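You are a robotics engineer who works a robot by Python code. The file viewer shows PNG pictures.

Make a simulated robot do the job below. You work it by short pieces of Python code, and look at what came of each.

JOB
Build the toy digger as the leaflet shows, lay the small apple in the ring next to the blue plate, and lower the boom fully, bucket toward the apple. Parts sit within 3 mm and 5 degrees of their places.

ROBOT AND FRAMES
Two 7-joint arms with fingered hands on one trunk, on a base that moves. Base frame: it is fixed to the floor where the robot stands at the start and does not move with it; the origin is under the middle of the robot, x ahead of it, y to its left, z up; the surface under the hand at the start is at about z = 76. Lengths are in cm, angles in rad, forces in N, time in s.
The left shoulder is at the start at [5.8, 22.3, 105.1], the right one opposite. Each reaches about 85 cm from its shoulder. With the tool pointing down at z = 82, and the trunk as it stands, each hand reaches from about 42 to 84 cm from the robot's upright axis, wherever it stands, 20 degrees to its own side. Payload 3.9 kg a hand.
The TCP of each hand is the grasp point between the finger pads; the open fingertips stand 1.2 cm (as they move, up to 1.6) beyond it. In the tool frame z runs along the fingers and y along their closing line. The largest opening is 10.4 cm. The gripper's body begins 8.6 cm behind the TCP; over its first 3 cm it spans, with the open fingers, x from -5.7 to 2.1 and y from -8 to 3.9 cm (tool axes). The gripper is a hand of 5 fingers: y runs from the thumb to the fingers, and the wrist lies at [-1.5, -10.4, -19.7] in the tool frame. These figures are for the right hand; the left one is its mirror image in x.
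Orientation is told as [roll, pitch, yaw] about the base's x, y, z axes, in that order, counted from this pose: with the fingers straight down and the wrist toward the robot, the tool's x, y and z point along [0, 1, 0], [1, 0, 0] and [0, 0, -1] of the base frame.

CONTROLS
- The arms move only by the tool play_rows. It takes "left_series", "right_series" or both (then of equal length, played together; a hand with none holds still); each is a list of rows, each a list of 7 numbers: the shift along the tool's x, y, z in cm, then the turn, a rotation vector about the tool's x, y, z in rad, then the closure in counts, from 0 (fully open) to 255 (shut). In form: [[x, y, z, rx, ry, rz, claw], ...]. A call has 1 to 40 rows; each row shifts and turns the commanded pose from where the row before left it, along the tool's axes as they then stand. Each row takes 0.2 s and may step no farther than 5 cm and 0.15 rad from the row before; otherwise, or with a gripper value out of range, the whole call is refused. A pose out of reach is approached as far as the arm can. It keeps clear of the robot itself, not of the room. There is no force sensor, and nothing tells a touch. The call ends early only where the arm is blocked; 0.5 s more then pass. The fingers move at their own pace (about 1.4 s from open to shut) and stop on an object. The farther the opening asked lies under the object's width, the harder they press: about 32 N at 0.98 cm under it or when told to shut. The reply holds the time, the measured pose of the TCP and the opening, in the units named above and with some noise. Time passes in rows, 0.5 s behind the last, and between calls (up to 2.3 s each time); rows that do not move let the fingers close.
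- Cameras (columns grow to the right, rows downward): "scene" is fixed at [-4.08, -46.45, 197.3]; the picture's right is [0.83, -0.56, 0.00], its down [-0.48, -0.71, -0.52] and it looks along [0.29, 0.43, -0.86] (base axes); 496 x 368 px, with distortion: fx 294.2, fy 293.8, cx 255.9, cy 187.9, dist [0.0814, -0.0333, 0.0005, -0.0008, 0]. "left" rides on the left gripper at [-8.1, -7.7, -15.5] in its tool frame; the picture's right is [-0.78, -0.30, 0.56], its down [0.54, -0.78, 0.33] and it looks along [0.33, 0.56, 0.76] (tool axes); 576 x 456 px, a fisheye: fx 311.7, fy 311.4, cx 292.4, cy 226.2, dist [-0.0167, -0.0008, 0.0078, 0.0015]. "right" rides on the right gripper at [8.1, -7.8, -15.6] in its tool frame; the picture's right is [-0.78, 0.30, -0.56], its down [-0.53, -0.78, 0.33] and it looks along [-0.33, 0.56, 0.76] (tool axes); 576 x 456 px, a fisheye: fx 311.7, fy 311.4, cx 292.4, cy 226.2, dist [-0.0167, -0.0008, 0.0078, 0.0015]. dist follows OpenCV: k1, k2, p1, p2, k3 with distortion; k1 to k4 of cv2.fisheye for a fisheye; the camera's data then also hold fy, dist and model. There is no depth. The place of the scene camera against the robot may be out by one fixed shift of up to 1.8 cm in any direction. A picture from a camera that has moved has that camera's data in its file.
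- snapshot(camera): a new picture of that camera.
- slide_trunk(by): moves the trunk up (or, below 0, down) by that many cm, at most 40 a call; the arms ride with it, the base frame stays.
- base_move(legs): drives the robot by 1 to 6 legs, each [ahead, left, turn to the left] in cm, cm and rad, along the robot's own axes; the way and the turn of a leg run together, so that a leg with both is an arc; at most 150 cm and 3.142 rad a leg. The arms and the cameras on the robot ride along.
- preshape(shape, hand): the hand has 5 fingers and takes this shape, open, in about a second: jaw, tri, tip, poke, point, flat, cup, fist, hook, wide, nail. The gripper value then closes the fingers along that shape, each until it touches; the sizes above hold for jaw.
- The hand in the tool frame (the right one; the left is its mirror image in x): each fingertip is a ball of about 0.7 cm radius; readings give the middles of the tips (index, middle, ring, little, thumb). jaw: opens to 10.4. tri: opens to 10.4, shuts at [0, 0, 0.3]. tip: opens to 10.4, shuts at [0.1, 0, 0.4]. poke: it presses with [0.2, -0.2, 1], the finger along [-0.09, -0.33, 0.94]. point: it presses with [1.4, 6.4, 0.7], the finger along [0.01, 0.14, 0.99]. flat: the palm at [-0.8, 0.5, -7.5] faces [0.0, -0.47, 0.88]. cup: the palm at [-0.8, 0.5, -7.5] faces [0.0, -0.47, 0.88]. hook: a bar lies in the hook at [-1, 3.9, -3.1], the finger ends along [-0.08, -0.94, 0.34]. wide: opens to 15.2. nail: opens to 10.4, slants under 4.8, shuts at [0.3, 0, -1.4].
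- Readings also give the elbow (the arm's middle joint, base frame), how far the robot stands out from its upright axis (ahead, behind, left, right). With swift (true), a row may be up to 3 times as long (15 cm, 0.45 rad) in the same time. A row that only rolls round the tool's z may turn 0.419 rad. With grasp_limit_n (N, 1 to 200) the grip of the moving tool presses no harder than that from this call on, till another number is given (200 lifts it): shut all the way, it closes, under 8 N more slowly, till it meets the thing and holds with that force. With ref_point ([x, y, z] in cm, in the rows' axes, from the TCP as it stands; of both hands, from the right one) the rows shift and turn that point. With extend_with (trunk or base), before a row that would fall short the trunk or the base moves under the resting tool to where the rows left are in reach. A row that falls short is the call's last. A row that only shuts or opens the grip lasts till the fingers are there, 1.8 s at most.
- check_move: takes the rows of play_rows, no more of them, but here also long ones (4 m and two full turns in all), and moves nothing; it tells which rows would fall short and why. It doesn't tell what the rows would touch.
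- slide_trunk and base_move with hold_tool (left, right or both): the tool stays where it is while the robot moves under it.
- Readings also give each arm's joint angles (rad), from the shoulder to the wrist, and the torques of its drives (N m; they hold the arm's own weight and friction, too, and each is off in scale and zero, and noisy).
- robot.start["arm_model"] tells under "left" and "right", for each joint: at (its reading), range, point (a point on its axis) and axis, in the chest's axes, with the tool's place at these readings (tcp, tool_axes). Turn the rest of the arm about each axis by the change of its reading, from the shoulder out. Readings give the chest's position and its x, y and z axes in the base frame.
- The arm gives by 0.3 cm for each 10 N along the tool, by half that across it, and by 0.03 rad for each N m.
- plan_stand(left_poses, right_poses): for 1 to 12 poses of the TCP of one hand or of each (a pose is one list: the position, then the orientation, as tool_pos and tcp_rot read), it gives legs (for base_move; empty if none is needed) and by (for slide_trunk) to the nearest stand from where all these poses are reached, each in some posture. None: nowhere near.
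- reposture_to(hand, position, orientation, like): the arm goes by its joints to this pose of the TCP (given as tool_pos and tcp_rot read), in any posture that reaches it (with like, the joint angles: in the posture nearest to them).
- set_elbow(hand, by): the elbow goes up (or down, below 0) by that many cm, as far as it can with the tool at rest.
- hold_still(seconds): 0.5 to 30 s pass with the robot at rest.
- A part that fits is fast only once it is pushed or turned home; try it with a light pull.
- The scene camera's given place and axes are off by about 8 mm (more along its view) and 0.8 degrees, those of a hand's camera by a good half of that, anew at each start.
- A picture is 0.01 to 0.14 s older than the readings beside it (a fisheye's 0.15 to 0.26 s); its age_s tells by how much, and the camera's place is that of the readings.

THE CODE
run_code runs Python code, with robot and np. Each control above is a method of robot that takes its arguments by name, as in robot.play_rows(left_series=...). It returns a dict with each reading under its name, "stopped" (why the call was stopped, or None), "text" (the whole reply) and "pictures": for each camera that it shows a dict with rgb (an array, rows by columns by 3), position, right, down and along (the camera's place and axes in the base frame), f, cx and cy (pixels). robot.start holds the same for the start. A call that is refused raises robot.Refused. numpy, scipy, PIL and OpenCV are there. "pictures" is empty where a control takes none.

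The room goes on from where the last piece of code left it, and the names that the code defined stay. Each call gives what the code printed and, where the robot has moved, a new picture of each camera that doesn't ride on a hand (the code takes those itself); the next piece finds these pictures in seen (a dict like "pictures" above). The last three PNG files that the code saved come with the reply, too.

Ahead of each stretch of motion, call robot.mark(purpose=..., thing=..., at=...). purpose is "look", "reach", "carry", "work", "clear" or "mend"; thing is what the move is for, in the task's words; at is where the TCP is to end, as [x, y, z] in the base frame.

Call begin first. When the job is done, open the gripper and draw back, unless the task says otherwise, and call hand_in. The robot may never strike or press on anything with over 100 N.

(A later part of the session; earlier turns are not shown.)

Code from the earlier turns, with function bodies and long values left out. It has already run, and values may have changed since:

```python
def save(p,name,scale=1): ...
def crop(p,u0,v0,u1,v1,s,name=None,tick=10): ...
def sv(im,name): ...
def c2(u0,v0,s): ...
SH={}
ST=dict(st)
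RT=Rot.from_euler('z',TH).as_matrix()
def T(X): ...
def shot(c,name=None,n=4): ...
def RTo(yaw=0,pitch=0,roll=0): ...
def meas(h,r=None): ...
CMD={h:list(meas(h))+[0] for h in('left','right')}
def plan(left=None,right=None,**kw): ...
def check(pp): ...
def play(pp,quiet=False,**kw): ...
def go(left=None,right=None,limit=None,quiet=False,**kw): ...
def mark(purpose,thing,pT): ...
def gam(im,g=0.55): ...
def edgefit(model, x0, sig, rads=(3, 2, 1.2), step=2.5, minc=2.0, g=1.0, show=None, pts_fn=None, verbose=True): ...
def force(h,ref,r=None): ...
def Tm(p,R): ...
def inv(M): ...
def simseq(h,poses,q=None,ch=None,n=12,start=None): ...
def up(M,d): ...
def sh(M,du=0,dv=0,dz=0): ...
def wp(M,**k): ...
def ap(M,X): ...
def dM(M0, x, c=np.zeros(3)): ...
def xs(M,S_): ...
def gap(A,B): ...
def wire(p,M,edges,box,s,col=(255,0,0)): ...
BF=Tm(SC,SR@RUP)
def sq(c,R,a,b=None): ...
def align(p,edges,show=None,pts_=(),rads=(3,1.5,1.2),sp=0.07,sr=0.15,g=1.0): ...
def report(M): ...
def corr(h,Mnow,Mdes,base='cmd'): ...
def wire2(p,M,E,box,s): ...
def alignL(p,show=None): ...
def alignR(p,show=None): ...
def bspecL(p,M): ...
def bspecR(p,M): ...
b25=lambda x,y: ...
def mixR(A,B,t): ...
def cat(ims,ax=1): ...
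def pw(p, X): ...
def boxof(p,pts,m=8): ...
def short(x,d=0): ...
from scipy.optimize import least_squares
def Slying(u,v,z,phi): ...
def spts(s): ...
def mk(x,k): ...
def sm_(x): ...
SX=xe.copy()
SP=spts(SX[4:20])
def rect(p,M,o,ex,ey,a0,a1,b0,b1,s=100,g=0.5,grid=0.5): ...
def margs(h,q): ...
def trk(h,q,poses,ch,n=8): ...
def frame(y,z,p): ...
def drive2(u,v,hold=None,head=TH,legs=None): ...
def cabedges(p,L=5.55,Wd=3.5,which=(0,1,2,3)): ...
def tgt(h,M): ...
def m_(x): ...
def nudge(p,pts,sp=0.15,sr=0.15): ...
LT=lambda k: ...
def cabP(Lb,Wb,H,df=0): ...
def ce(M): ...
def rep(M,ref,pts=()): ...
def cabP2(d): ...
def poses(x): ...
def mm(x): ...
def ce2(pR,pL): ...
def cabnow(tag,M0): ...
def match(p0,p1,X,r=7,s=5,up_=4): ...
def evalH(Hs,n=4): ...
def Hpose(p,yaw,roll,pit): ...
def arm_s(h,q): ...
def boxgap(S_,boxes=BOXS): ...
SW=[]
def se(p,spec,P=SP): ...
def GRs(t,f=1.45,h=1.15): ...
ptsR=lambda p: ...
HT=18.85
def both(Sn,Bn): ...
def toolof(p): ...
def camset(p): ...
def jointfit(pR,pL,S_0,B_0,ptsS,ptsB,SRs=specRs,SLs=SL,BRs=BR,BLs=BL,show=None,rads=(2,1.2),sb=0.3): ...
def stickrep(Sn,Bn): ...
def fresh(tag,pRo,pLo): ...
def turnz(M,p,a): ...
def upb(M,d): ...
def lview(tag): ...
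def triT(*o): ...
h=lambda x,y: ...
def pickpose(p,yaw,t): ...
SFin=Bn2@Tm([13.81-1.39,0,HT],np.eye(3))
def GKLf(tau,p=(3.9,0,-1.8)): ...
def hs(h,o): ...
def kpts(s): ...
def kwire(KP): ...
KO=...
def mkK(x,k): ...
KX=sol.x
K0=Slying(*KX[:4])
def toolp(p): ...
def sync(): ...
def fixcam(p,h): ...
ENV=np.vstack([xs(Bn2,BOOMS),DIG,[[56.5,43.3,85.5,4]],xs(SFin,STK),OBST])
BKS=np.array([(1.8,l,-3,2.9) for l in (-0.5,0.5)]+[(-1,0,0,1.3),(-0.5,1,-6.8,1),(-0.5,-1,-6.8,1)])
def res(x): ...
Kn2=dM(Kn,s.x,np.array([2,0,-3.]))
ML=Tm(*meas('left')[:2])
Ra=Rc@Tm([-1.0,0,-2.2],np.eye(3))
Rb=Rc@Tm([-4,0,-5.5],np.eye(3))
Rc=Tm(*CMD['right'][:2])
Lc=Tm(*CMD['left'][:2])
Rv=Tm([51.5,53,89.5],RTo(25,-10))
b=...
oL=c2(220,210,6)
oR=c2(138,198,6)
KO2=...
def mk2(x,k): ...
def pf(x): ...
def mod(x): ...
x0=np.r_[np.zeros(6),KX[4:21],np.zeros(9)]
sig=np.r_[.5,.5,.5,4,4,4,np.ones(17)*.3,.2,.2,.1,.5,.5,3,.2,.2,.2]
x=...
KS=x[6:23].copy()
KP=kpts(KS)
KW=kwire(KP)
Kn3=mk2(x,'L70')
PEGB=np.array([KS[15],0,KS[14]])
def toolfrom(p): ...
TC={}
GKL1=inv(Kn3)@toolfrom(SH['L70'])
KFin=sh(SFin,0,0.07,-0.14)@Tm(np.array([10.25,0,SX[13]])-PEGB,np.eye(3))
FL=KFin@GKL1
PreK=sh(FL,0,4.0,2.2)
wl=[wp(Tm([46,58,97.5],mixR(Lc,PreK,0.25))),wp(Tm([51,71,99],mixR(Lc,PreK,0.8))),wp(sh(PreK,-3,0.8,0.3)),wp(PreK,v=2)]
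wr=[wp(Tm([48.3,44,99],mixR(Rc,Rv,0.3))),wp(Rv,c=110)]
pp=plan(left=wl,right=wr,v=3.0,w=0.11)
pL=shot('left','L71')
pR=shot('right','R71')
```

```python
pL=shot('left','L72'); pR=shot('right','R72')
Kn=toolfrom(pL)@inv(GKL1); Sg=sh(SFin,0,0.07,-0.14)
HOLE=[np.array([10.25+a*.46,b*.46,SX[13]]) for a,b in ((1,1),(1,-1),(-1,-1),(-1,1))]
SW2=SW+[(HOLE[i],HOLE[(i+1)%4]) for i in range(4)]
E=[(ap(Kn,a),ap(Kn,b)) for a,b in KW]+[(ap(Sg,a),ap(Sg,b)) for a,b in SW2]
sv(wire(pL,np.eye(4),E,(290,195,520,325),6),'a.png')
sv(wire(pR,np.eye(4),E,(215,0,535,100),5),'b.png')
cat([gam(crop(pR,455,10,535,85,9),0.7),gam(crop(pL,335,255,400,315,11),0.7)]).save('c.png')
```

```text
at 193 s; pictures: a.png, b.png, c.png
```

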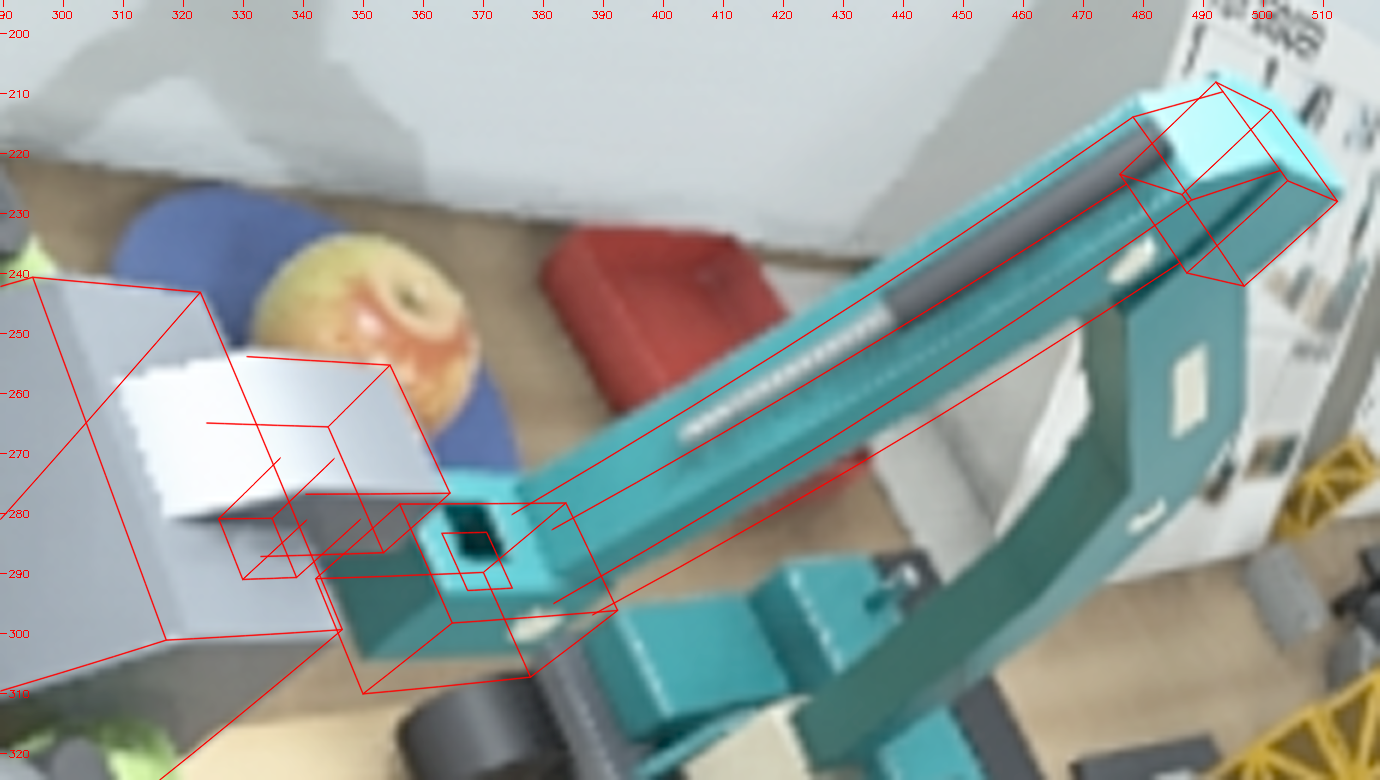

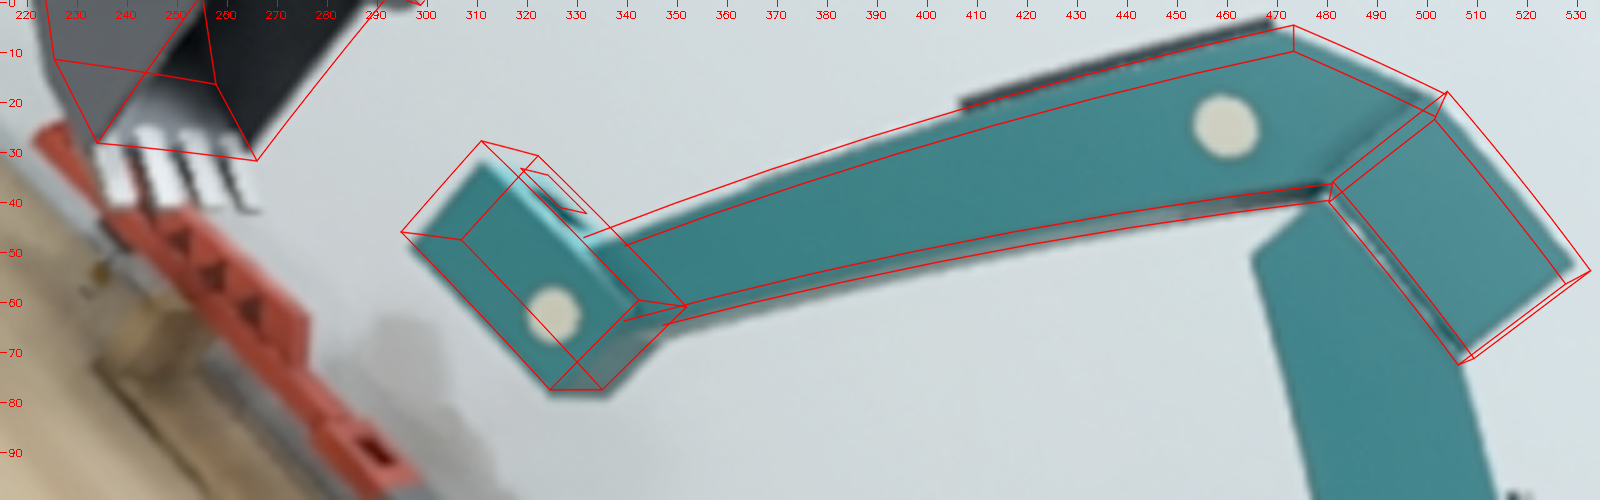

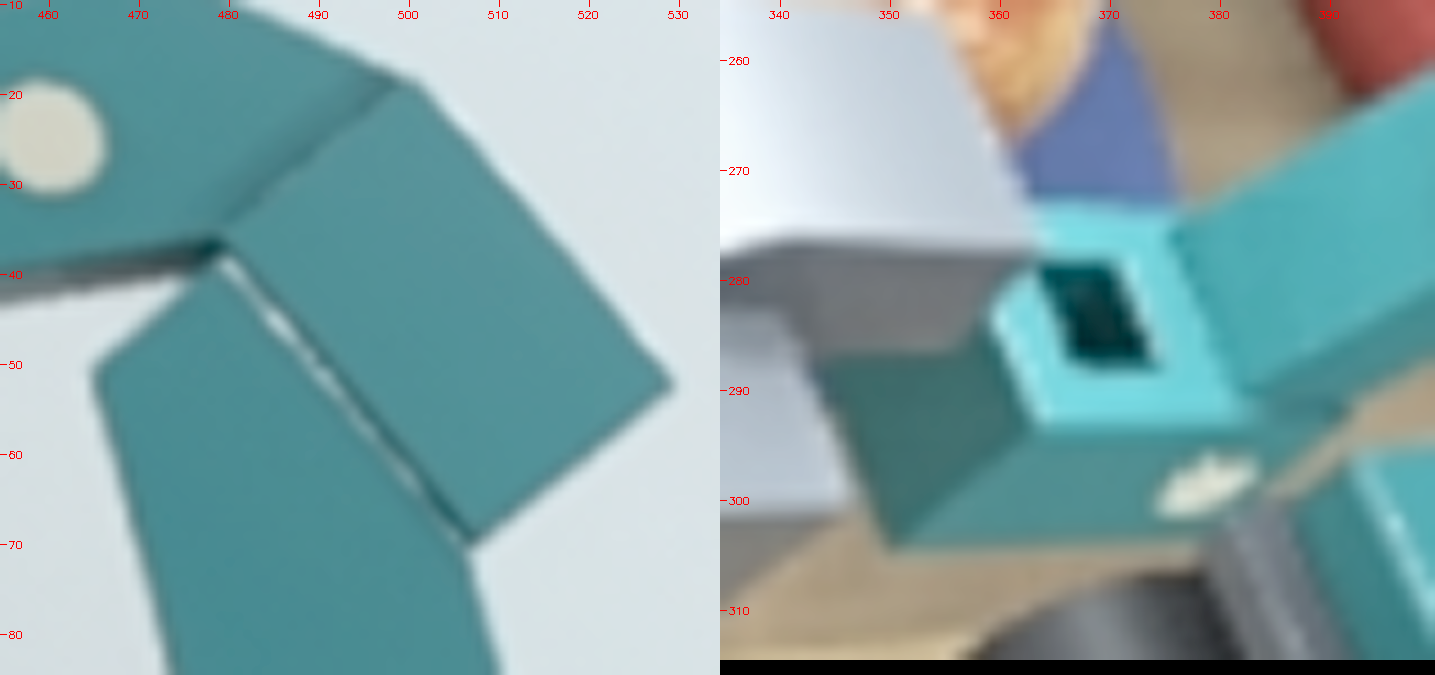

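```python
for i in range(4): SP['H%d'%i]=HOLE[i]
h2=lambda x,y:((x+.5)/2-.5,(y+.5)/2-.5)
lmR2=[('screwFN',h2(254,303)),('screwFF',h2(404,254)),('rscrew1',h2(163,146)),('rscrew2',h2(308,121)),('hub',h2(735,858)),('screw near',h2(756,896))]
nudge(pR,[(LT(k),uv,.6) for k,uv in lmR2])
def fit2(pL,pR,S_0,K_0,ptsS,ptsK,SLs,SRs,KLs,KRs,show=None,rads=(2,1.2),ss=0.5,sc=0.12):
    sR=camset(pR); sL=camset(pL)
    def unp(x):
        sR(x[12:18]); sL(x[18:24]); return dM(S_0,x[:6],SP['hole']),dM(K_0,x[6:12],PEGB)
    def mod(x):
        S_,K_=unp(x)
        return se(pR,SRs)(S_)+se(pL,SLs)(S_)+se(pR,KRs,KP)(K_)+se(pL,KLs,KP)(K_)
    def pf(x):
        S_,K_=unp(x)
        return np.concatenate([np.zeros(1)]+[(pw(p,ap(S_,X))-np.array(uv))/w for p,X,uv,w in ptsS]+[(pw(p,ap(K_,X))-np.array(uv))/w for p,X,uv,w in ptsK])
    sig=np.r_[ss,ss,ss,6*ss,6*ss,6*ss,.25,.25,.25,1.5,1.5,1.5,[.04]*3,[.06]*3,[sc]*3,[.12]*3]
    x=least_squares(lambda x:np.r_[pf(x),x/sig],np.zeros(24)).x
    x=edgefit(mod,x,sig,rads=rads,step=1.5,pts_fn=pf,show=show)
    print('pts',np.round(pf(x),1))
    return unp(x)
oL=c2(290,195,6); oR=c2(215,0,5); oZ=c2(335,255,11)
ptsS=[(pL,SP['hole'],oZ(1097-720,315),.6),(pL,SP['Fl'],oZ(888-720,552),.8),(pL,SP['Gl'],oZ(1045-720,432),.8),(pL,SP['ql'],oZ(1206-720,485),.7),(pL,SP['pl'],oL(1132,260),.7),(pL,SP['Bl'],oL(1346,188),1),
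(pR,SP['ql'],oR(553,315),.4),(pR,SP['pl'],oR(1226,126),.4),(pR,SP['Fl'],oR(406,245),.8),(pR,SP['Bl'],oR(1576,265),.8),(pR,SP['Gl'],oR(483,161),.8)]
ptsK=[(pL,KP['LTr'],oL(388,365),1),(pL,KP['LTl'],oL(450,495),1),(pL,KP['P0l'],oL(343,635),1),(pL,KP['P0r'],oL(197,290),1)]
SLs=[('Fl','El',.1,.8),('Gl','Hl',.1,.5),('Gl','Fl',.15,.85),('Fl','Fr',.1,.7),('Kr','Sr',.1,.9),('dl','Ul',.2,.45),('H0','H1',.15,.85),('H1','H2',.15,.85),('H2','H3',.15,.85),('H3','H0',.15,.85),('Gr','Hr',.3,.55)]
SRs=[('Fl','Gl',.1,.9),('Fl','El',.1,.9),('Gl','Hl',.1,.55),('Kl','Sl',.55,.9),('dr','Ur',.15,.9),('Cl','Bl',.1,.9),('Al','Bl',.1,.9),('cl','Kl',.1,.85),('El','Er',.15,.85)]
KLs=[('P0r','P0l',.03,.18),('P0r','P0l',.8,.97),('LTr','LTl',.1,.9),('LTr','LVr',.1,.7),('LTl','LVl',.1,.7),('LTl','LBl',.15,.85),('P0l','P6l',.05,.4),('P0l','P1l',.1,.6),('P0r','P1r',.05,.6)]
KRs=[('P6r','P0r',.05,.5),('P6l','P5l',.1,.8)]
Sn,Kn=fit2(pL,pR,Sg,Kn,ptsS,ptsK,SLs,SRs,KLs,KRs,show=[(pL,(290,195,520,325),4),(pR,(215,0,535,100),3)])
def bucketrep(Sn,Kn):
    Kf=Sn@Tm(SP['hole']-PEGB,np.eye(3)); rep(Kn,Kf,[PEGB,PEGB-[0,0,1.3]]); print('hole',np.round(ap(Sn,SP['hole']),2)); return Kf
KFin=bucketrep(Sn,Kn); rep(Sn,BF@Tm([13.81-1.39,0,HT],np.eye(3)),[np.array([1.39,0,0]),SP['hole']])
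```

```text
nudge [ 0.04  0.05  0.08  0.06 -0.06 -0.06] [-0.2  0.   0.1 -0.8  0.1 -0.3  0.3  0.7 -0.2  0.5  0.1 -0.4]
x [ 0.453 -0.005 -0.107 -0.725 -0.778 -1.585  0.01   0.126 -0.155  1.054 -0.882  1.016 -0.011 -0.005  0.03   0.012 -0.015  0.008  0.071  0.015 -0.227  0.078
  0.002 -0.008] 
sd [0.043 0.044 0.045 0.083 0.283 0.312 0.047 0.051 0.053 0.423 0.306 0.364 0.038 0.038 0.038 0.058 0.059 0.058 0.062 0.064 0.063 0.102 0.113 0.107] 
edges [(12, 0.2, 0.07), (22, -0.22, 0.08), (7, 0.6, 0.05), (32, 0.27, 0.31), (66, -0.41, 0.2), (24, 0.04, 0.13), (15, 0.04, 0.09), (16, -0.02, 0.1), (5, -0.54, 0.09), (13, 0.14, 0.15), (7, 0.28, 0.26), (8, 0.01, 0.21), (8, -0.06, 0.33), (65, 0.36, 0.54), (19, -0.02, 0.12), (4, 0.04, 0.13), (3, -0.18, 0.05), (4, -0.07, 0.11), (3, -0.35, 0.13), (4, -0.77, 0.22), (20, -0.0, 0.09), (8, -0.13, 0.38), (5, -0.31, 0.24), (7, -0.07, 0.06), (12, 0.32, 0.19), (9, 0.39, 0.23), (9, 0.24, 0.34), (6, -0.42, 0.41), (17, 0.09, 0.3), (9, -0.21, 0.17), (9, -0.23, 0.47)]
pts [ 0.  -0.4 -0.1 -0.7  0.2 -0.3 -0.8  0.1 -0.1  0.4  0.3  0.4  0.5  1.   0.3 -0.3  1.5  0.   0.5 -0.1  0.2 -0.  -1.1  0.5 -0.1  0.3 -0.   0.5 -0.2  0.6  0. ]
rot [-0.  -1.2  2.8] [array([-0.5 ,  4.69,  1.99]), array([-0.5 ,  4.72,  1.99])]
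hole [61.77 66.04 97.15]
rot [-0.5 -0.1 -2.7] [array([ 0.53, -0.18,  0.07]), array([ 1.04, -0.18,  0.08])]
at 193 s; pictures: fit.png
```

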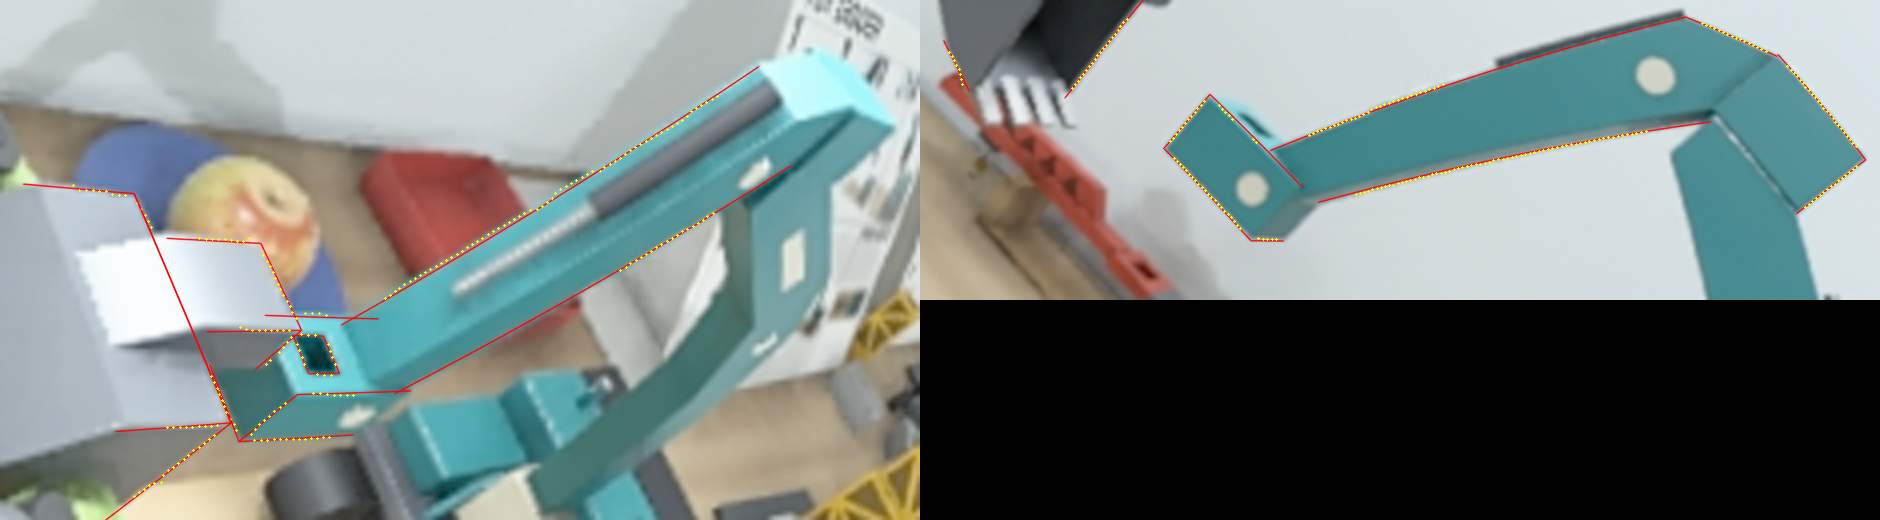

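```python
Lc=Tm(*CMD['left'][:2])
Gt=KFin@inv(Kn)@Lc; ref=dict(ST)
GKc=inv(Kn)@Lc
r=go(left=[wp(sh(Gt,0,2.0,2.0),v=1.2),wp(up(Gt,1.75),v=0.7)])
force('left',ref)
pL2=shot('left','L73'); pR2=shot('right','R73')
for k in ('position','right','down','along'): pR2[k]=np.array(pR[k]).copy()
Kg=up(KFin,1.75)
E=[(ap(Kg,a),ap(Kg,b)) for a,b in KW]+[(ap(Sn,a),ap(Sn,b)) for a,b in SW2]
sv(wire(pR2,np.eye(4),E,(250,0,375,95),10),'b.png'); sv(gam(crop(pR2,285,0,365,65,14),0.6),'c.png')
sv(wire(pL2,np.eye(4),E,(280,205,520,335),5),'a.png')
```

```text
t 194.9 stopped None base [-5.68, 55.92, 0.117] chest [-3.35, 56.2, 105.18]
left T [61.95 69.44 97.67] rpyT [-66.4  -1.4  -1.8] open 3.66 q [1.492, 0.988, -1.223, 1.658, 1.976, -0.525, 0.735] elbT [ 27. 105. 100.]
  err [-0.06  0.47 -0.15] [-0.38 -0.15  0.5 ] tq [14.06, 2.39, 6.93, 1.6, 0.14, 0.96, 0.09]
F(table) [1.7 2.  0.1] M [-0.19  0.11 -0.86] at(tool) [ -0.3 -25.9 -21.4]
at 195 s; pictures: scene, b.png, c.png, a.png
```

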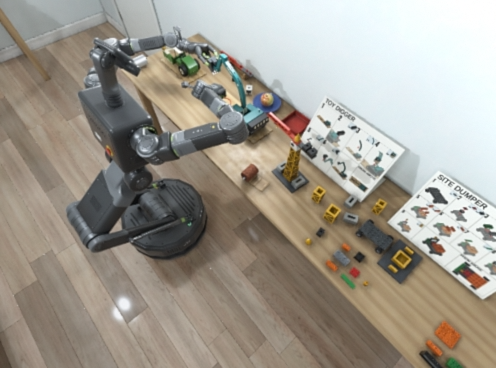

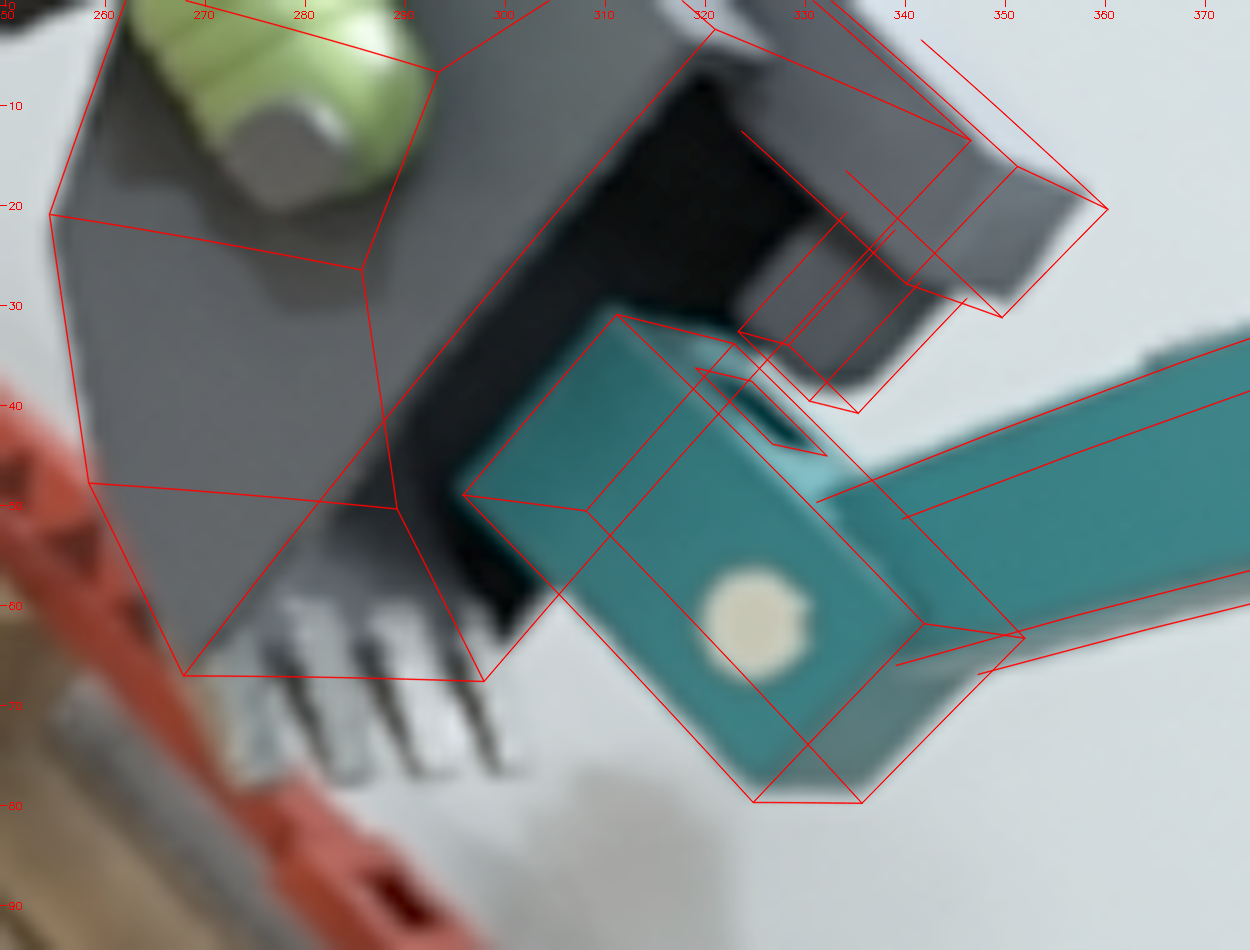

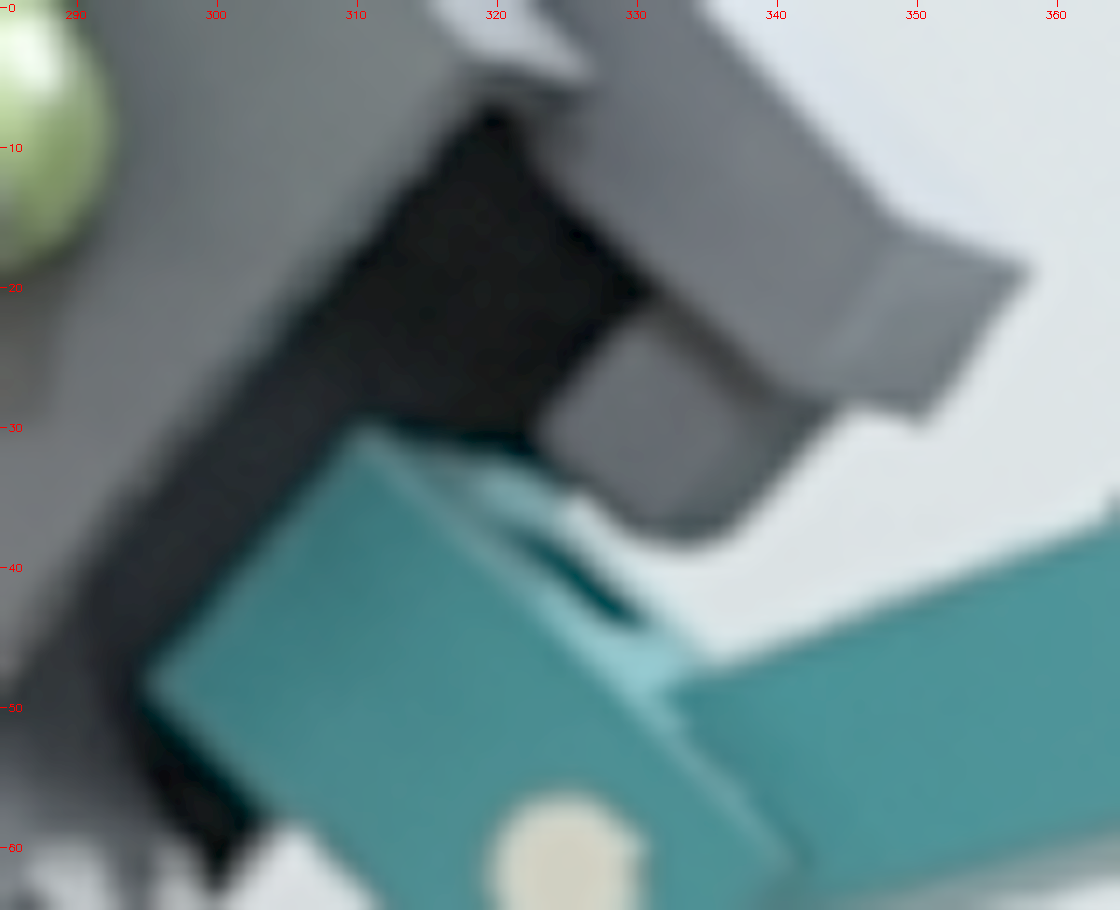

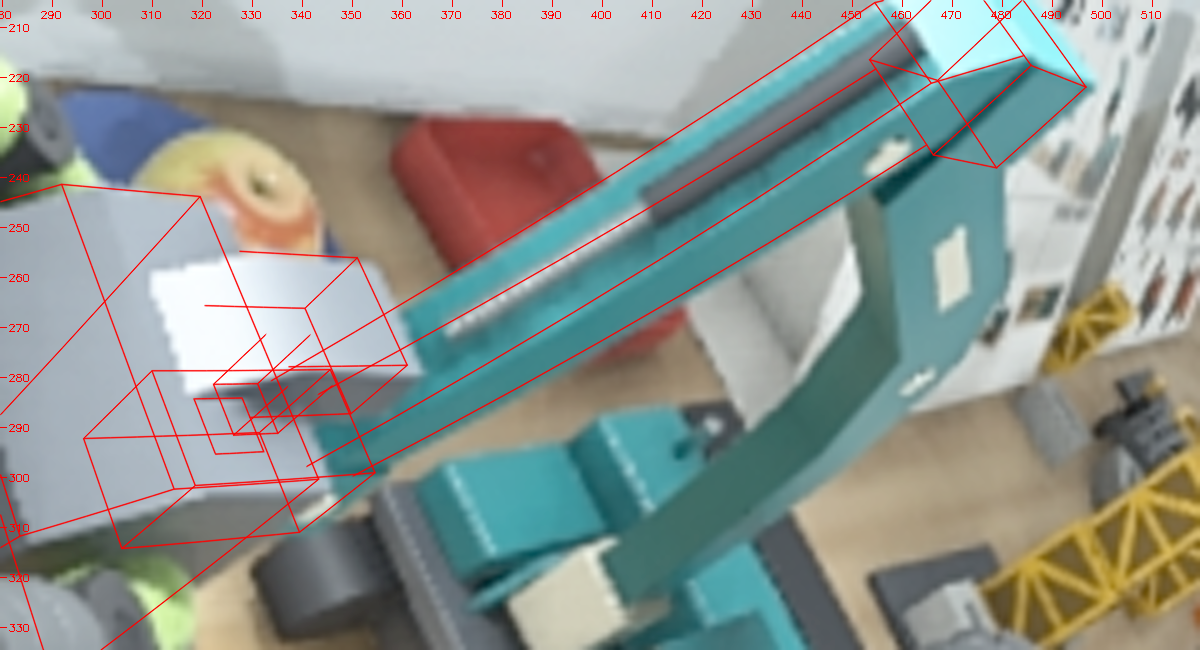

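```python
def kpts2(s,e):
    D=kpts(s); lfb,ph=e
    for sd,sg in (('r',-1),('l',1)):
        D['LB'+sd][0]=lfb
        for a,sa in (('F',1),('B',-1)):
            for k in '01': D['g'+a+k+sd][:2]=(s[15]+sa*ph,sg*ph)
    return D
p70R,p70L=SH['R70'],SH['L70']
sR=camset(pR2); sL=camset(pL2)
S_0=Sn.copy(); K_0=Kg.copy(); Ks0=KS.copy()
idx=[0,1,12,13,14,15,16,11]
def unp(x):
    sR(x[12:18]); sL(x[18:24]); s=Ks0.copy(); s[idx]+=x[24:32]
    P=kpts2(s,(Ks0[12]+x[32],0.42+x[33]))
    K70=dM(Kn3,x[34:40],np.array([2,0,-3.]))
    return dM(S_0,x[:6],SP['hole']),dM(K_0,x[6:12],PEGB),P,K70,sh(K70,*(np.array([0.04,-0.22,0.04])+x[40:43])),s
SL3=[('Kr','Sr',.1,.7),('dl','Ul',.2,.85)]
SR3=[('Fl','Gl',.1,.9),('Fl','El',.1,.9),('Gl','Hl',.1,.55),('Kl','Sl',.55,.9),('dr','Ur',.15,.9),('Cl','Bl',.1,.9),('Al','Bl',.1,.9),('cl','Kl',.1,.85),('El','Er',.15,.85),('Er','Hr',.1,.7),('H0','H3',.2,.8)]
KL3=[('P0r','P0l',.03,.18),('P0r','P0l',.8,.97),('LTr','LTl',.1,.9),('LTr','LVr',.1,.7),('LTl','LVl',.1,.7),('LTl','LBl',.15,.85),('P0l','P6l',.05,.15),('P0l','P1l',.1,.6),('P0r','P1r',.05,.6)]
KR3=[('P6r','P0r',.03,.12),('P6l','P0l',.35,.9),('P5l','P4l',.1,.9),('LTl','LVl',.15,.8),('LTl','LTr',.15,.85),('LTr','LBr',.15,.85),('LBl','LUl',.35,.8),('gB0r','gB1r',.25,.8),('gF0l','gF1l',.25,.8),('gF1l','gB1l',.4,.8)]
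K70R=[('P6r','P0r',.3,.92),('P5r','P6r',.1,.9),('P4r','P5r',.2,.9),('LTr','LBr',.15,.85),('LTl','LVl',.1,.8),('gF1r','gB1r',.25,.75),('gB0r','gB1r',.2,.8),('gF0l','gF1l',.25,.8),('P1l','P2l',.1,.8)]
K70L=[('P0r','P0l',.03,.22),('P0r','P0l',.8,.97),('LTr','LTl',.1,.9),('LTr','LVr',.1,.7),('LTl','LVl',.1,.7),('LTl','LBl',.15,.85),('P0l','P6l',.05,.4),('P0l','P1l',.1,.8),('P0r','P1r',.05,.6),('LBl','LUl',.1,.5)]
def mod(x):
    S_,K_,P,Ka,Kb,_=unp(x)
    return se(pR2,SR3)(S_)+se(pL2,SL3)(S_)+se(pR2,KR3,P)(K_)+se(pL2,KL3,P)(K_)+se(p70R,K70R,P)(Ka)+se(p70L,K70L,P)(Kb)
oA=c2(250,0,10); oB=c2(280,205,5); oC=c2(285,0,14)
def pf(x):
    S_,K_,P,Ka,Kb,_=unp(x)
    L=[(pR2,ap(S_,SP['ql']),oA(753,624),.4),(pR2,ap(S_,SP['hole']),oC(575,578),.7),(pL2,ap(S_,SP['pl']),oB(889,156),.7),(pL2,ap(S_,SP['ql']),oB(322,512),1.2),(pL2,ap(S_,SP['Bl']),oB(1096,88),1),
       (pR2,ap(K_,P['LTr']),oC(1035,268),.8),(pR2,ap(K_,P['LBr']),oC(925,432),.8),(pR2,ap(K_,P['LTl']),oC(897,215),1),(pL2,ap(K_,P['LTl']),oB(424,375),.8),(pL2,ap(K_,P['LTr']),oB(370,263),1),(pL2,ap(K_,P['P0l']),oB(330,483),1)]
    return np.concatenate([(pw(p,X)-np.array(uv))/w for p,X,uv,w in L])
sig=np.r_[[.05]*3,[.2]*3,[.3]*3,[2.5]*3,[.1]*3,[.15]*3,[.12]*3,[.15]*3,[.15]*8,.4,.04,[.2]*3,[2]*3,[.1]*3]
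x=least_squares(lambda x:np.r_[pf(x),x/sig],np.zeros(43)).x
x=edgefit(mod,x,sig,rads=(1.5,1.2),step=1.5,pts_fn=pf,show=[(pR2,(250,0,375,95),7),(pL2,(290,225,400,320),7)])
Sn2,Kn4,KP,_,_,KS=unp(x); KW=kwire(KP); PEGB=np.array([KS[15],0,KS[14]]); print(np.round(KS,2),np.round(x[32:34],2),np.round(pf(x),1))
KFin=bucketrep(Sn2,Kn4)
```

```text
x [ 0.004 -0.014  0.019  0.065  0.17  -0.049 -0.064 -0.038 -0.096  1.1   -2.353 -0.935 -0.033 -0.071  0.006 -0.02   0.001 -0.056  0.024  0.186 -0.103  0.093
 -0.073  0.101 -0.005 -0.001  0.141  0.115  0.169  0.06   0.026 -0.008 -0.059  0.026 -0.07   0.084  0.131  1.641 -0.09   2.126 -0.     0.194 -0.152] 
sd [0.042 0.043 0.043 0.118 0.163 0.181 0.047 0.046 0.048 0.297 0.334 0.319 0.049 0.058 0.061 0.115 0.127 0.123 0.066 0.072 0.07  0.132 0.13  0.129 0.009 0.008
 0.021 0.017 0.022 0.015 0.021 0.043 0.031 0.007 0.015 0.011 0.051 0.29  0.25  0.341 0.048 0.063 0.052] 
edges [(12, -0.2, 0.06), (22, 0.08, 0.31), (7, -0.1, 0.43), (32, 0.21, 0.4), (66, -0.44, 0.26), (24, 0.02, 0.15), (15, -0.01, 0.11), (16, 0.04, 0.07), (5, -0.14, 0.05), (9, 0.15, 0.05), (2, 0.03, 0.1), (44, 0.38, 0.61), (57, -0.01, 0.17), (4, -0.12, 0.06), (19, 0.47, 0.16), (14, 0.17, 0.3), (9, 0.5, 0.31), (4, 0.26, 0.03), (6, 0.21, 0.09), (6, -0.08, 0.15), (5, -0.0, 0.09), (5, 0.16, 0.08), (2, 0.14, 0.16), (4, 0.08, 0.4), (7, 0.02, 0.13), (12, 0.07, 0.1), (8, 0.11, 0.33), (8, 0.05, 0.33), (5, -0.47, 0.19), (5, -0.04, 0.25), (9, 0.15, 0.19), (9, -0.05, 0.3), (8, -0.17, 0.42), (13, 0.12, 0.35), (14, -0.31, 0.4), 0, (13, 0.27, 0.34), (4, 0.07, 0.18), 0, (6, 0.14, 0.22), (5, -0.49, 0.26), (7, -0.09, 0.41), (5, 0.31, 0.02), (12, -0.06, 0.07), (8, 0.02, 0.2), (8, 0.24, 0.42), (6, -0.05, 0.06), (18, -0.14, 0.12), (11, -0.12, 0.18), (9, 0.07, 0.15), (4, 0.25, 0.16)]
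[ 2.19  0.88  2.29  3.81 -1.02  4.45 -2.8   3.74 -4.74  1.83 -6.18 -6.74 -1.72  0.66 -0.54 -1.25  1.33] [-0.06  0.03] [ 1.  -0.2 -0.3 -1.2 -0.2  0.3 -1.1 -0.6  0.4 -0.5  0.5 -0.1 -0.2  0.2  0.2 -0.2 -0.2 -0.3  1.5  0.   0.7  1.2]
rot [-2.5 -1.1 -0.9] [array([-0.07,  0.03,  1.8 ]), array([-0.02,  0.06,  1.81])]
hole [61.77 66.03 97.17]
at 195 s; pictures: fit.png
```

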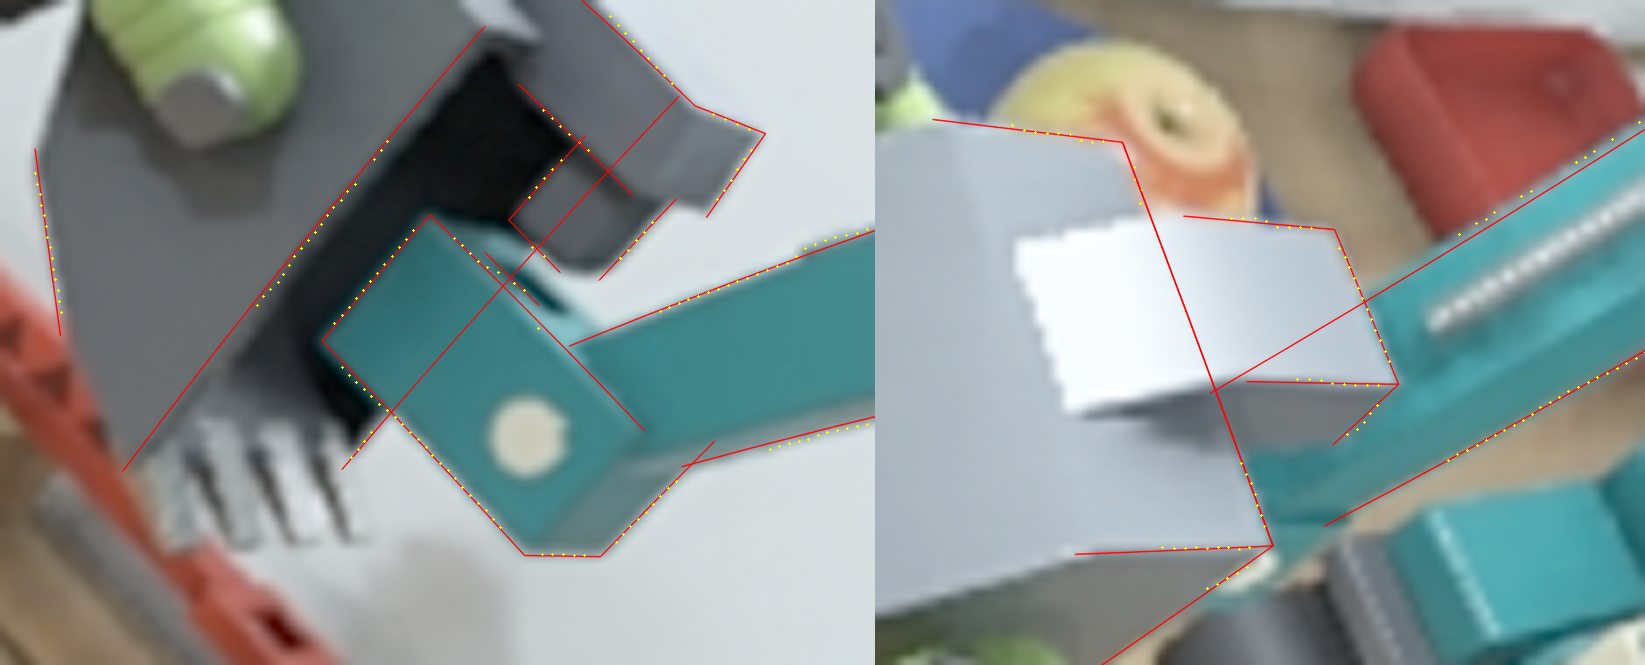

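```python
Lc=Tm(*CMD['left'][:2]); ref=dict(ST)
tip=PEGB-[0,0,1.33]
Kdes=KFin.copy(); Kdes[:3,:3]=mixR(Kn4,KFin,0.8); Kdes[:3,3]+=ap(KFin,tip)-ap(Kdes,tip)
Gt=Kdes@inv(Kn4)@Lc; hv=Sn2[:3,2]
r=go(left=[wp(sh(Gt,*(hv*1.62)),t=0.6),wp(sh(Gt,*(hv*0.8)),v=0.3)])
force('left',ref)
def rview(tag):
    b=shot('right','R'+tag)
    for k in ('position','right','down','along'): b[k]=np.array(pR2[k]).copy()
    d=[match(pR2,b,ap(Sn2,SP[k]),r=8,s=10)-pw(pR2,ap(Sn2,SP[k])) for k in ('ql','pl')]
    d0=match(pR2,b,LT('screwFF'),r=6,s=4)-pw(pR2,LT('screwFF'))
    X=ap(Kn4,KP['LTr']); e=match(pR2,b,X,r=5,s=24)-pw(pR2,X)
    print('cam',np.round(d0,1),'stick px',np.round(d,1),'lug px',np.round(e,1),'per cm down',np.round(pw(pR2,X-hv)-pw(pR2,X),1))
    sv(gam(crop(b,280,0,370,85,11),0.6),'a.png'); return b
b=rview('74')
```

```text
t 197.2 stopped None base [-5.68, 55.92, 0.117] chest [-3.45, 56.37, 105.43]
left T [61.93 69.57 96.73] rpyT [-67.4   0.7  -1.4] open 3.58 q [1.473, 0.984, -1.244, 1.648, 1.995, -0.508, 0.738] elbT [ 26. 105. 100.]
  err [-0.06  0.66 -0.03] [-0.45 -0.08  0.2 ] tq [14.88, 0.15, 7.56, 2.18, 0.52, 0.69, 0.01]
F(table) [-5.7  2.  -1.7] M [-0.08 -0.49  1.75] at(tool) [  3.    6.1 -26.8]
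cam [0.2 0.2] stick px [[0.5 0.5]
 [1.  0.5]] lug px [-6.5  8.8] per cm down [-8.5  8.7]
at 197 s; pictures: scene, a.png
```

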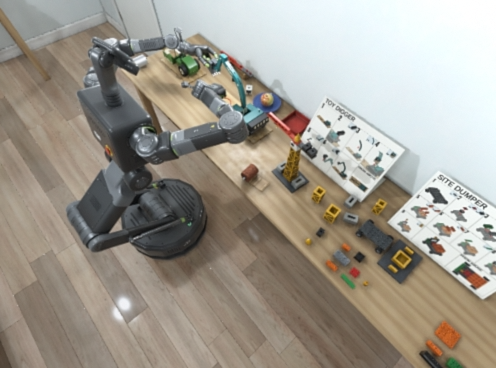

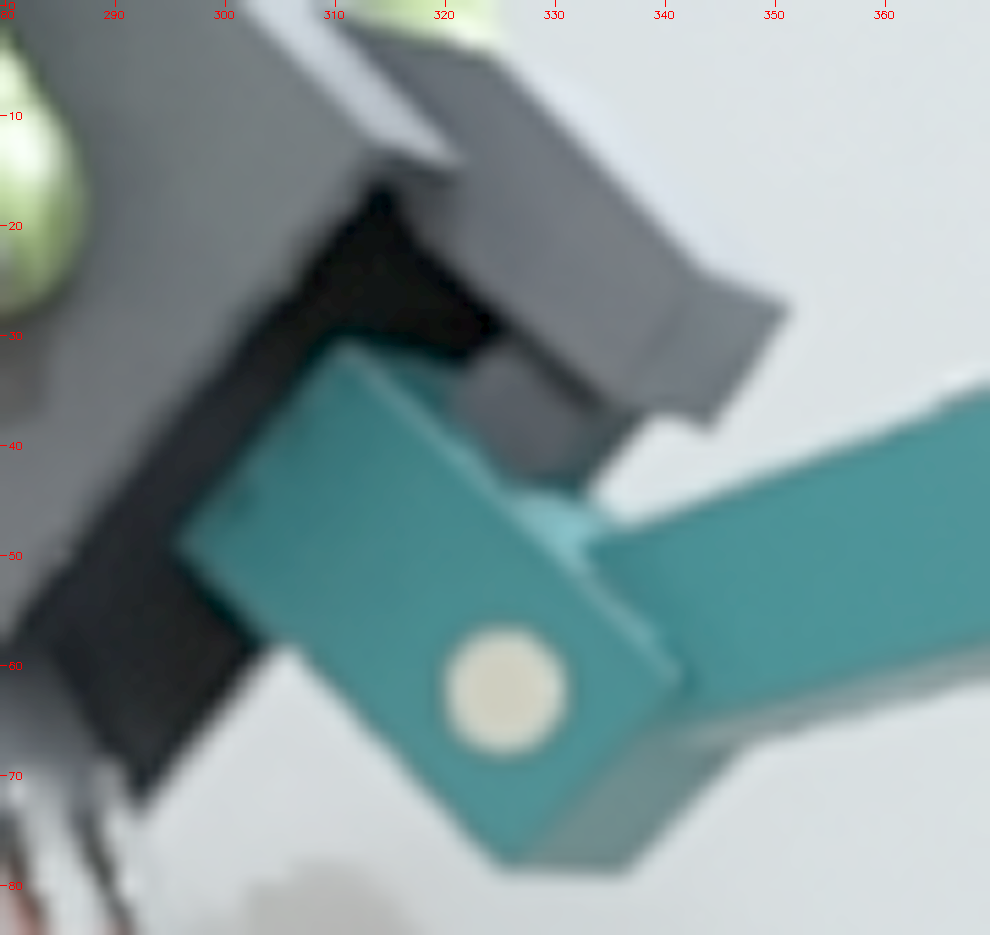

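```python
r=go(left=[wp(sh(Gt,*(hv*-0.25)),v=0.3)])
force('left',ref)
b=rview('75')
```

```text
t 198.8 stopped None base [-5.68, 55.92, 0.117] chest [-3.5, 56.38, 105.43]
left T [62.   69.52 95.83] rpyT [-67.6   1.   -1.4] open 3.63 q [1.45, 0.979, -1.239, 1.642, 2.0, -0.503, 0.721] elbT [ 26. 105. 100.]
  err [0.01 0.61 0.12] [-0.62  0.21  0.26] tq [12.85, 0.53, 5.52, 3.03, 0.1, 0.18, -0.05]
F(table) [-0.2  3.6  2. ] M [-0.24 -0.15  0.22] at(tool) [-5.7  6.4  0.2]
cam [0. 0.] stick px [[-1.8  1.2]
 [-2.8 -0.2]] lug px [-13.8  12.2] per cm down [-8.5  8.7]
at 199 s; pictures: scene, a.png
```

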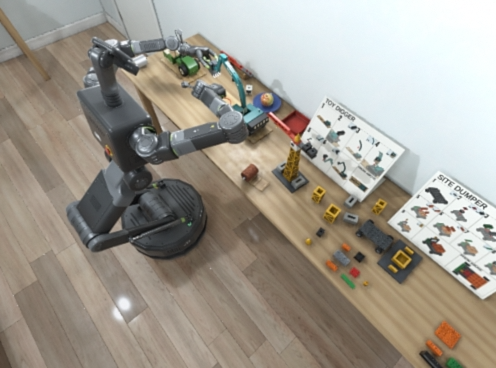

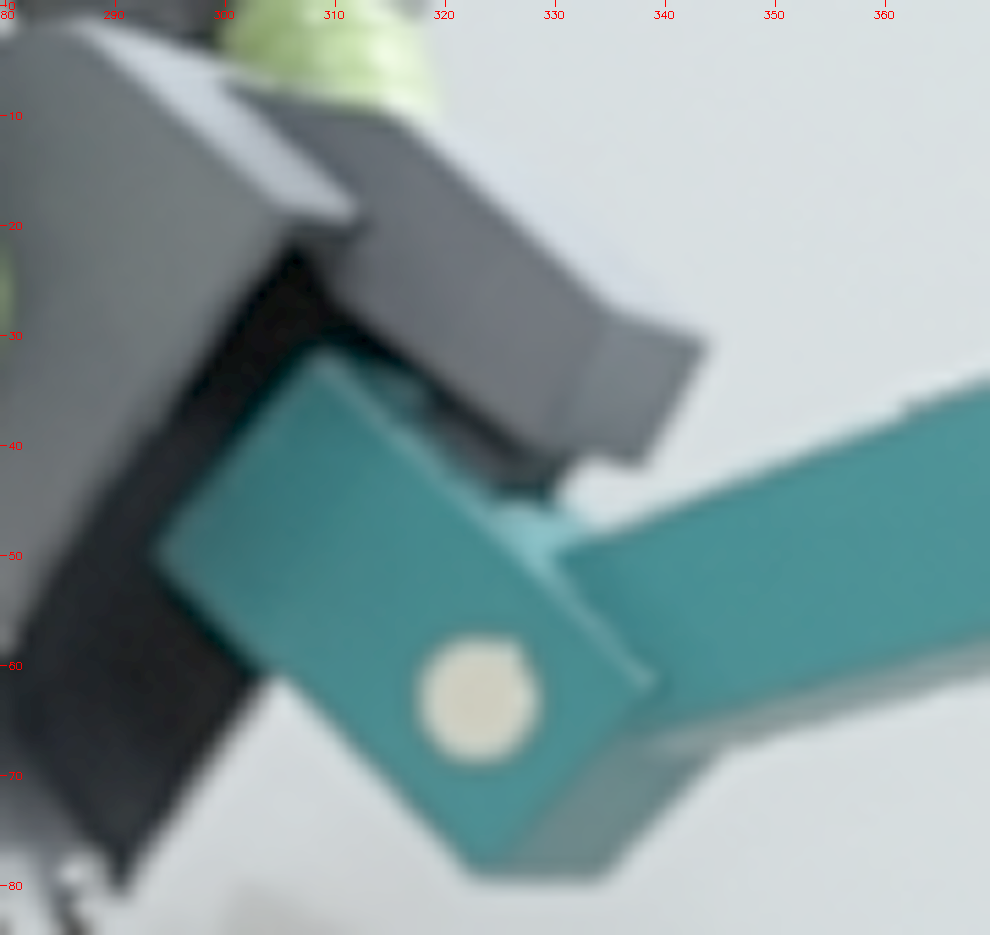

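```python
pR3=b; pL3=shot('left','L75')
oC=c2(280,0,11)
Kg=sh(KFin,*(hv*0.45))
ptsS=[(pR3,SP['ql'],oC(478,698),.4),(pR3,SP['pl'],pw(pR2,ap(Sn2,SP['pl']))+[-2.8,-0.2],.5)]
ptsK=[(pR3,KP['LTr'],oC(712,343),.8),(pR3,KP['LBr'],oC(645,470),.8),(pR3,KP['LTl'],oC(605,305),1),(pR3,KP['P0l'],oC(282,210),1.5)]
SR4=[e for e in SR3 if e[0]!='H0']; KR4=[('P6r','P0r',.03,.15),('P6l','P0l',.35,.9),('LTl','LVl',.15,.8),('LTl','LTr',.15,.85),('LTr','LBr',.15,.85),('LBl','LUl',.35,.8),('P5l','P4l',.1,.9)]
sv(wire(pL3,Kg,KW,(270,205,520,335),5),'c.png')
def fit2(pL,pR,S_0,K_0,ptsS,ptsK,SLs,SRs,KLs,KRs,show=None,rads=(2,1.2),ss=0.3,sc=0.15,kr=5):
    sR=camset(pR); sL=camset(pL)
    def unp(x):
        sR(x[12:18]); sL(x[18:24]); return dM(S_0,x[:6],SP['hole']),dM(K_0,x[6:12],PEGB)
    def mod(x):
        S_,K_=unp(x)
        return se(pR,SRs)(S_)+se(pL,SLs)(S_)+se(pR,KRs,KP)(K_)+se(pL,KLs,KP)(K_)
    def pf(x):
        S_,K_=unp(x); d=ap(inv(S_),ap(K_,PEGB-[0,0,0.7]))-SP['hole']
        return np.concatenate([d[:2]/0.04]+[(pw(p,ap(S_,X))-np.array(uv))/w for p,X,uv,w in ptsS]+[(pw(p,ap(K_,X))-np.array(uv))/w for p,X,uv,w in ptsK])
    sig=np.r_[ss,ss,ss,6*ss,6*ss,6*ss,.3,.3,.3,kr,kr,kr,[.02]*3,[.03]*3,[sc]*3,[.15]*3]
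    x=least_squares(lambda x:np.r_[pf(x),x/sig],np.zeros(24)).x
    x=edgefit(mod,x,sig,rads=rads,step=1.5,pts_fn=pf,show=show)
    print('pts',np.round(pf(x),1))
    return unp(x)
Sn3,Kn5=fit2(pL3,pR3,Sn2,Kg,ptsS,ptsK,SL3,SR4,KL3,KR4,show=[(pR3,(240,0,375,105),6),(pL3,(280,225,400,320),7)],rads=(4,2,1.2))
bucketrep(Sn3,Kn5); rep(Sn3,Sn2,[np.array([1.39,0,0]),SP['hole']]); print(ST['left_fingertips'])
```

```text
x [ 0.011  0.048 -0.18  -0.413  0.61  -0.827  0.054  0.076 -0.172 -4.631  0.3    1.488  0.001 -0.003  0.003  0.003  0.    -0.005 -0.05   0.148 -0.085  0.018
 -0.049  0.065] 
sd [0.031 0.025 0.025 0.08  0.306 0.433 0.032 0.028 0.026 0.22  0.361 0.393 0.02  0.02  0.02  0.03  0.03  0.03  0.064 0.066 0.065 0.14  0.137 0.136] 
edges [(12, -0.28, 0.1), (22, 0.21, 0.4), (10, -0.14, 0.25), (32, 0.01, 0.29), (66, -0.2, 0.3), (24, 0.05, 0.12), (15, 0.06, 0.09), (16, 0.1, 0.07), (5, -0.08, 0.07), (9, 0.1, 0.07), (56, 0.2, 0.52), (57, 0.0, 0.32), (5, -0.02, 0.16), (18, 0.86, 0.18), (10, 0.45, 0.33), (4, 0.23, 0.04), (6, 0.5, 0.08), (6, -0.12, 0.07), (14, 0.16, 0.38), (5, 0.02, 0.12), (7, 0.06, 0.18), (13, 0.08, 0.16), (9, -0.46, 0.51), (9, 0.26, 0.39), (2, -0.78, 0.2), (5, -0.32, 0.13), (9, 0.47, 0.41), (10, 0.06, 0.31)]
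pts [-0.6 -1.1  0.6 -0.6  0.2 -0.2  1.1 -0.2 -0.2  0.9  1.3  0.2  0.5  0.2]
rot [-0.5  4.2  2.3] [array([0.04, 0.03, 0.46]), array([ 0.05, -0.07,  0.46])]
hole [61.78 66.07 96.99]
rot [ 0.6  0.4 -0.8] [array([-0.03,  0.12, -0.11]), array([ 0.01,  0.05, -0.18])]
[[-0.72, 2.49, 0.46], [0.96, 2.54, 0.4], [2.54, -0.31, -6.51], [3.68, -0.58, -7.1], [-0.04, -2.73, 0.31]]
at 199 s; pictures: c.png, fit.png
```

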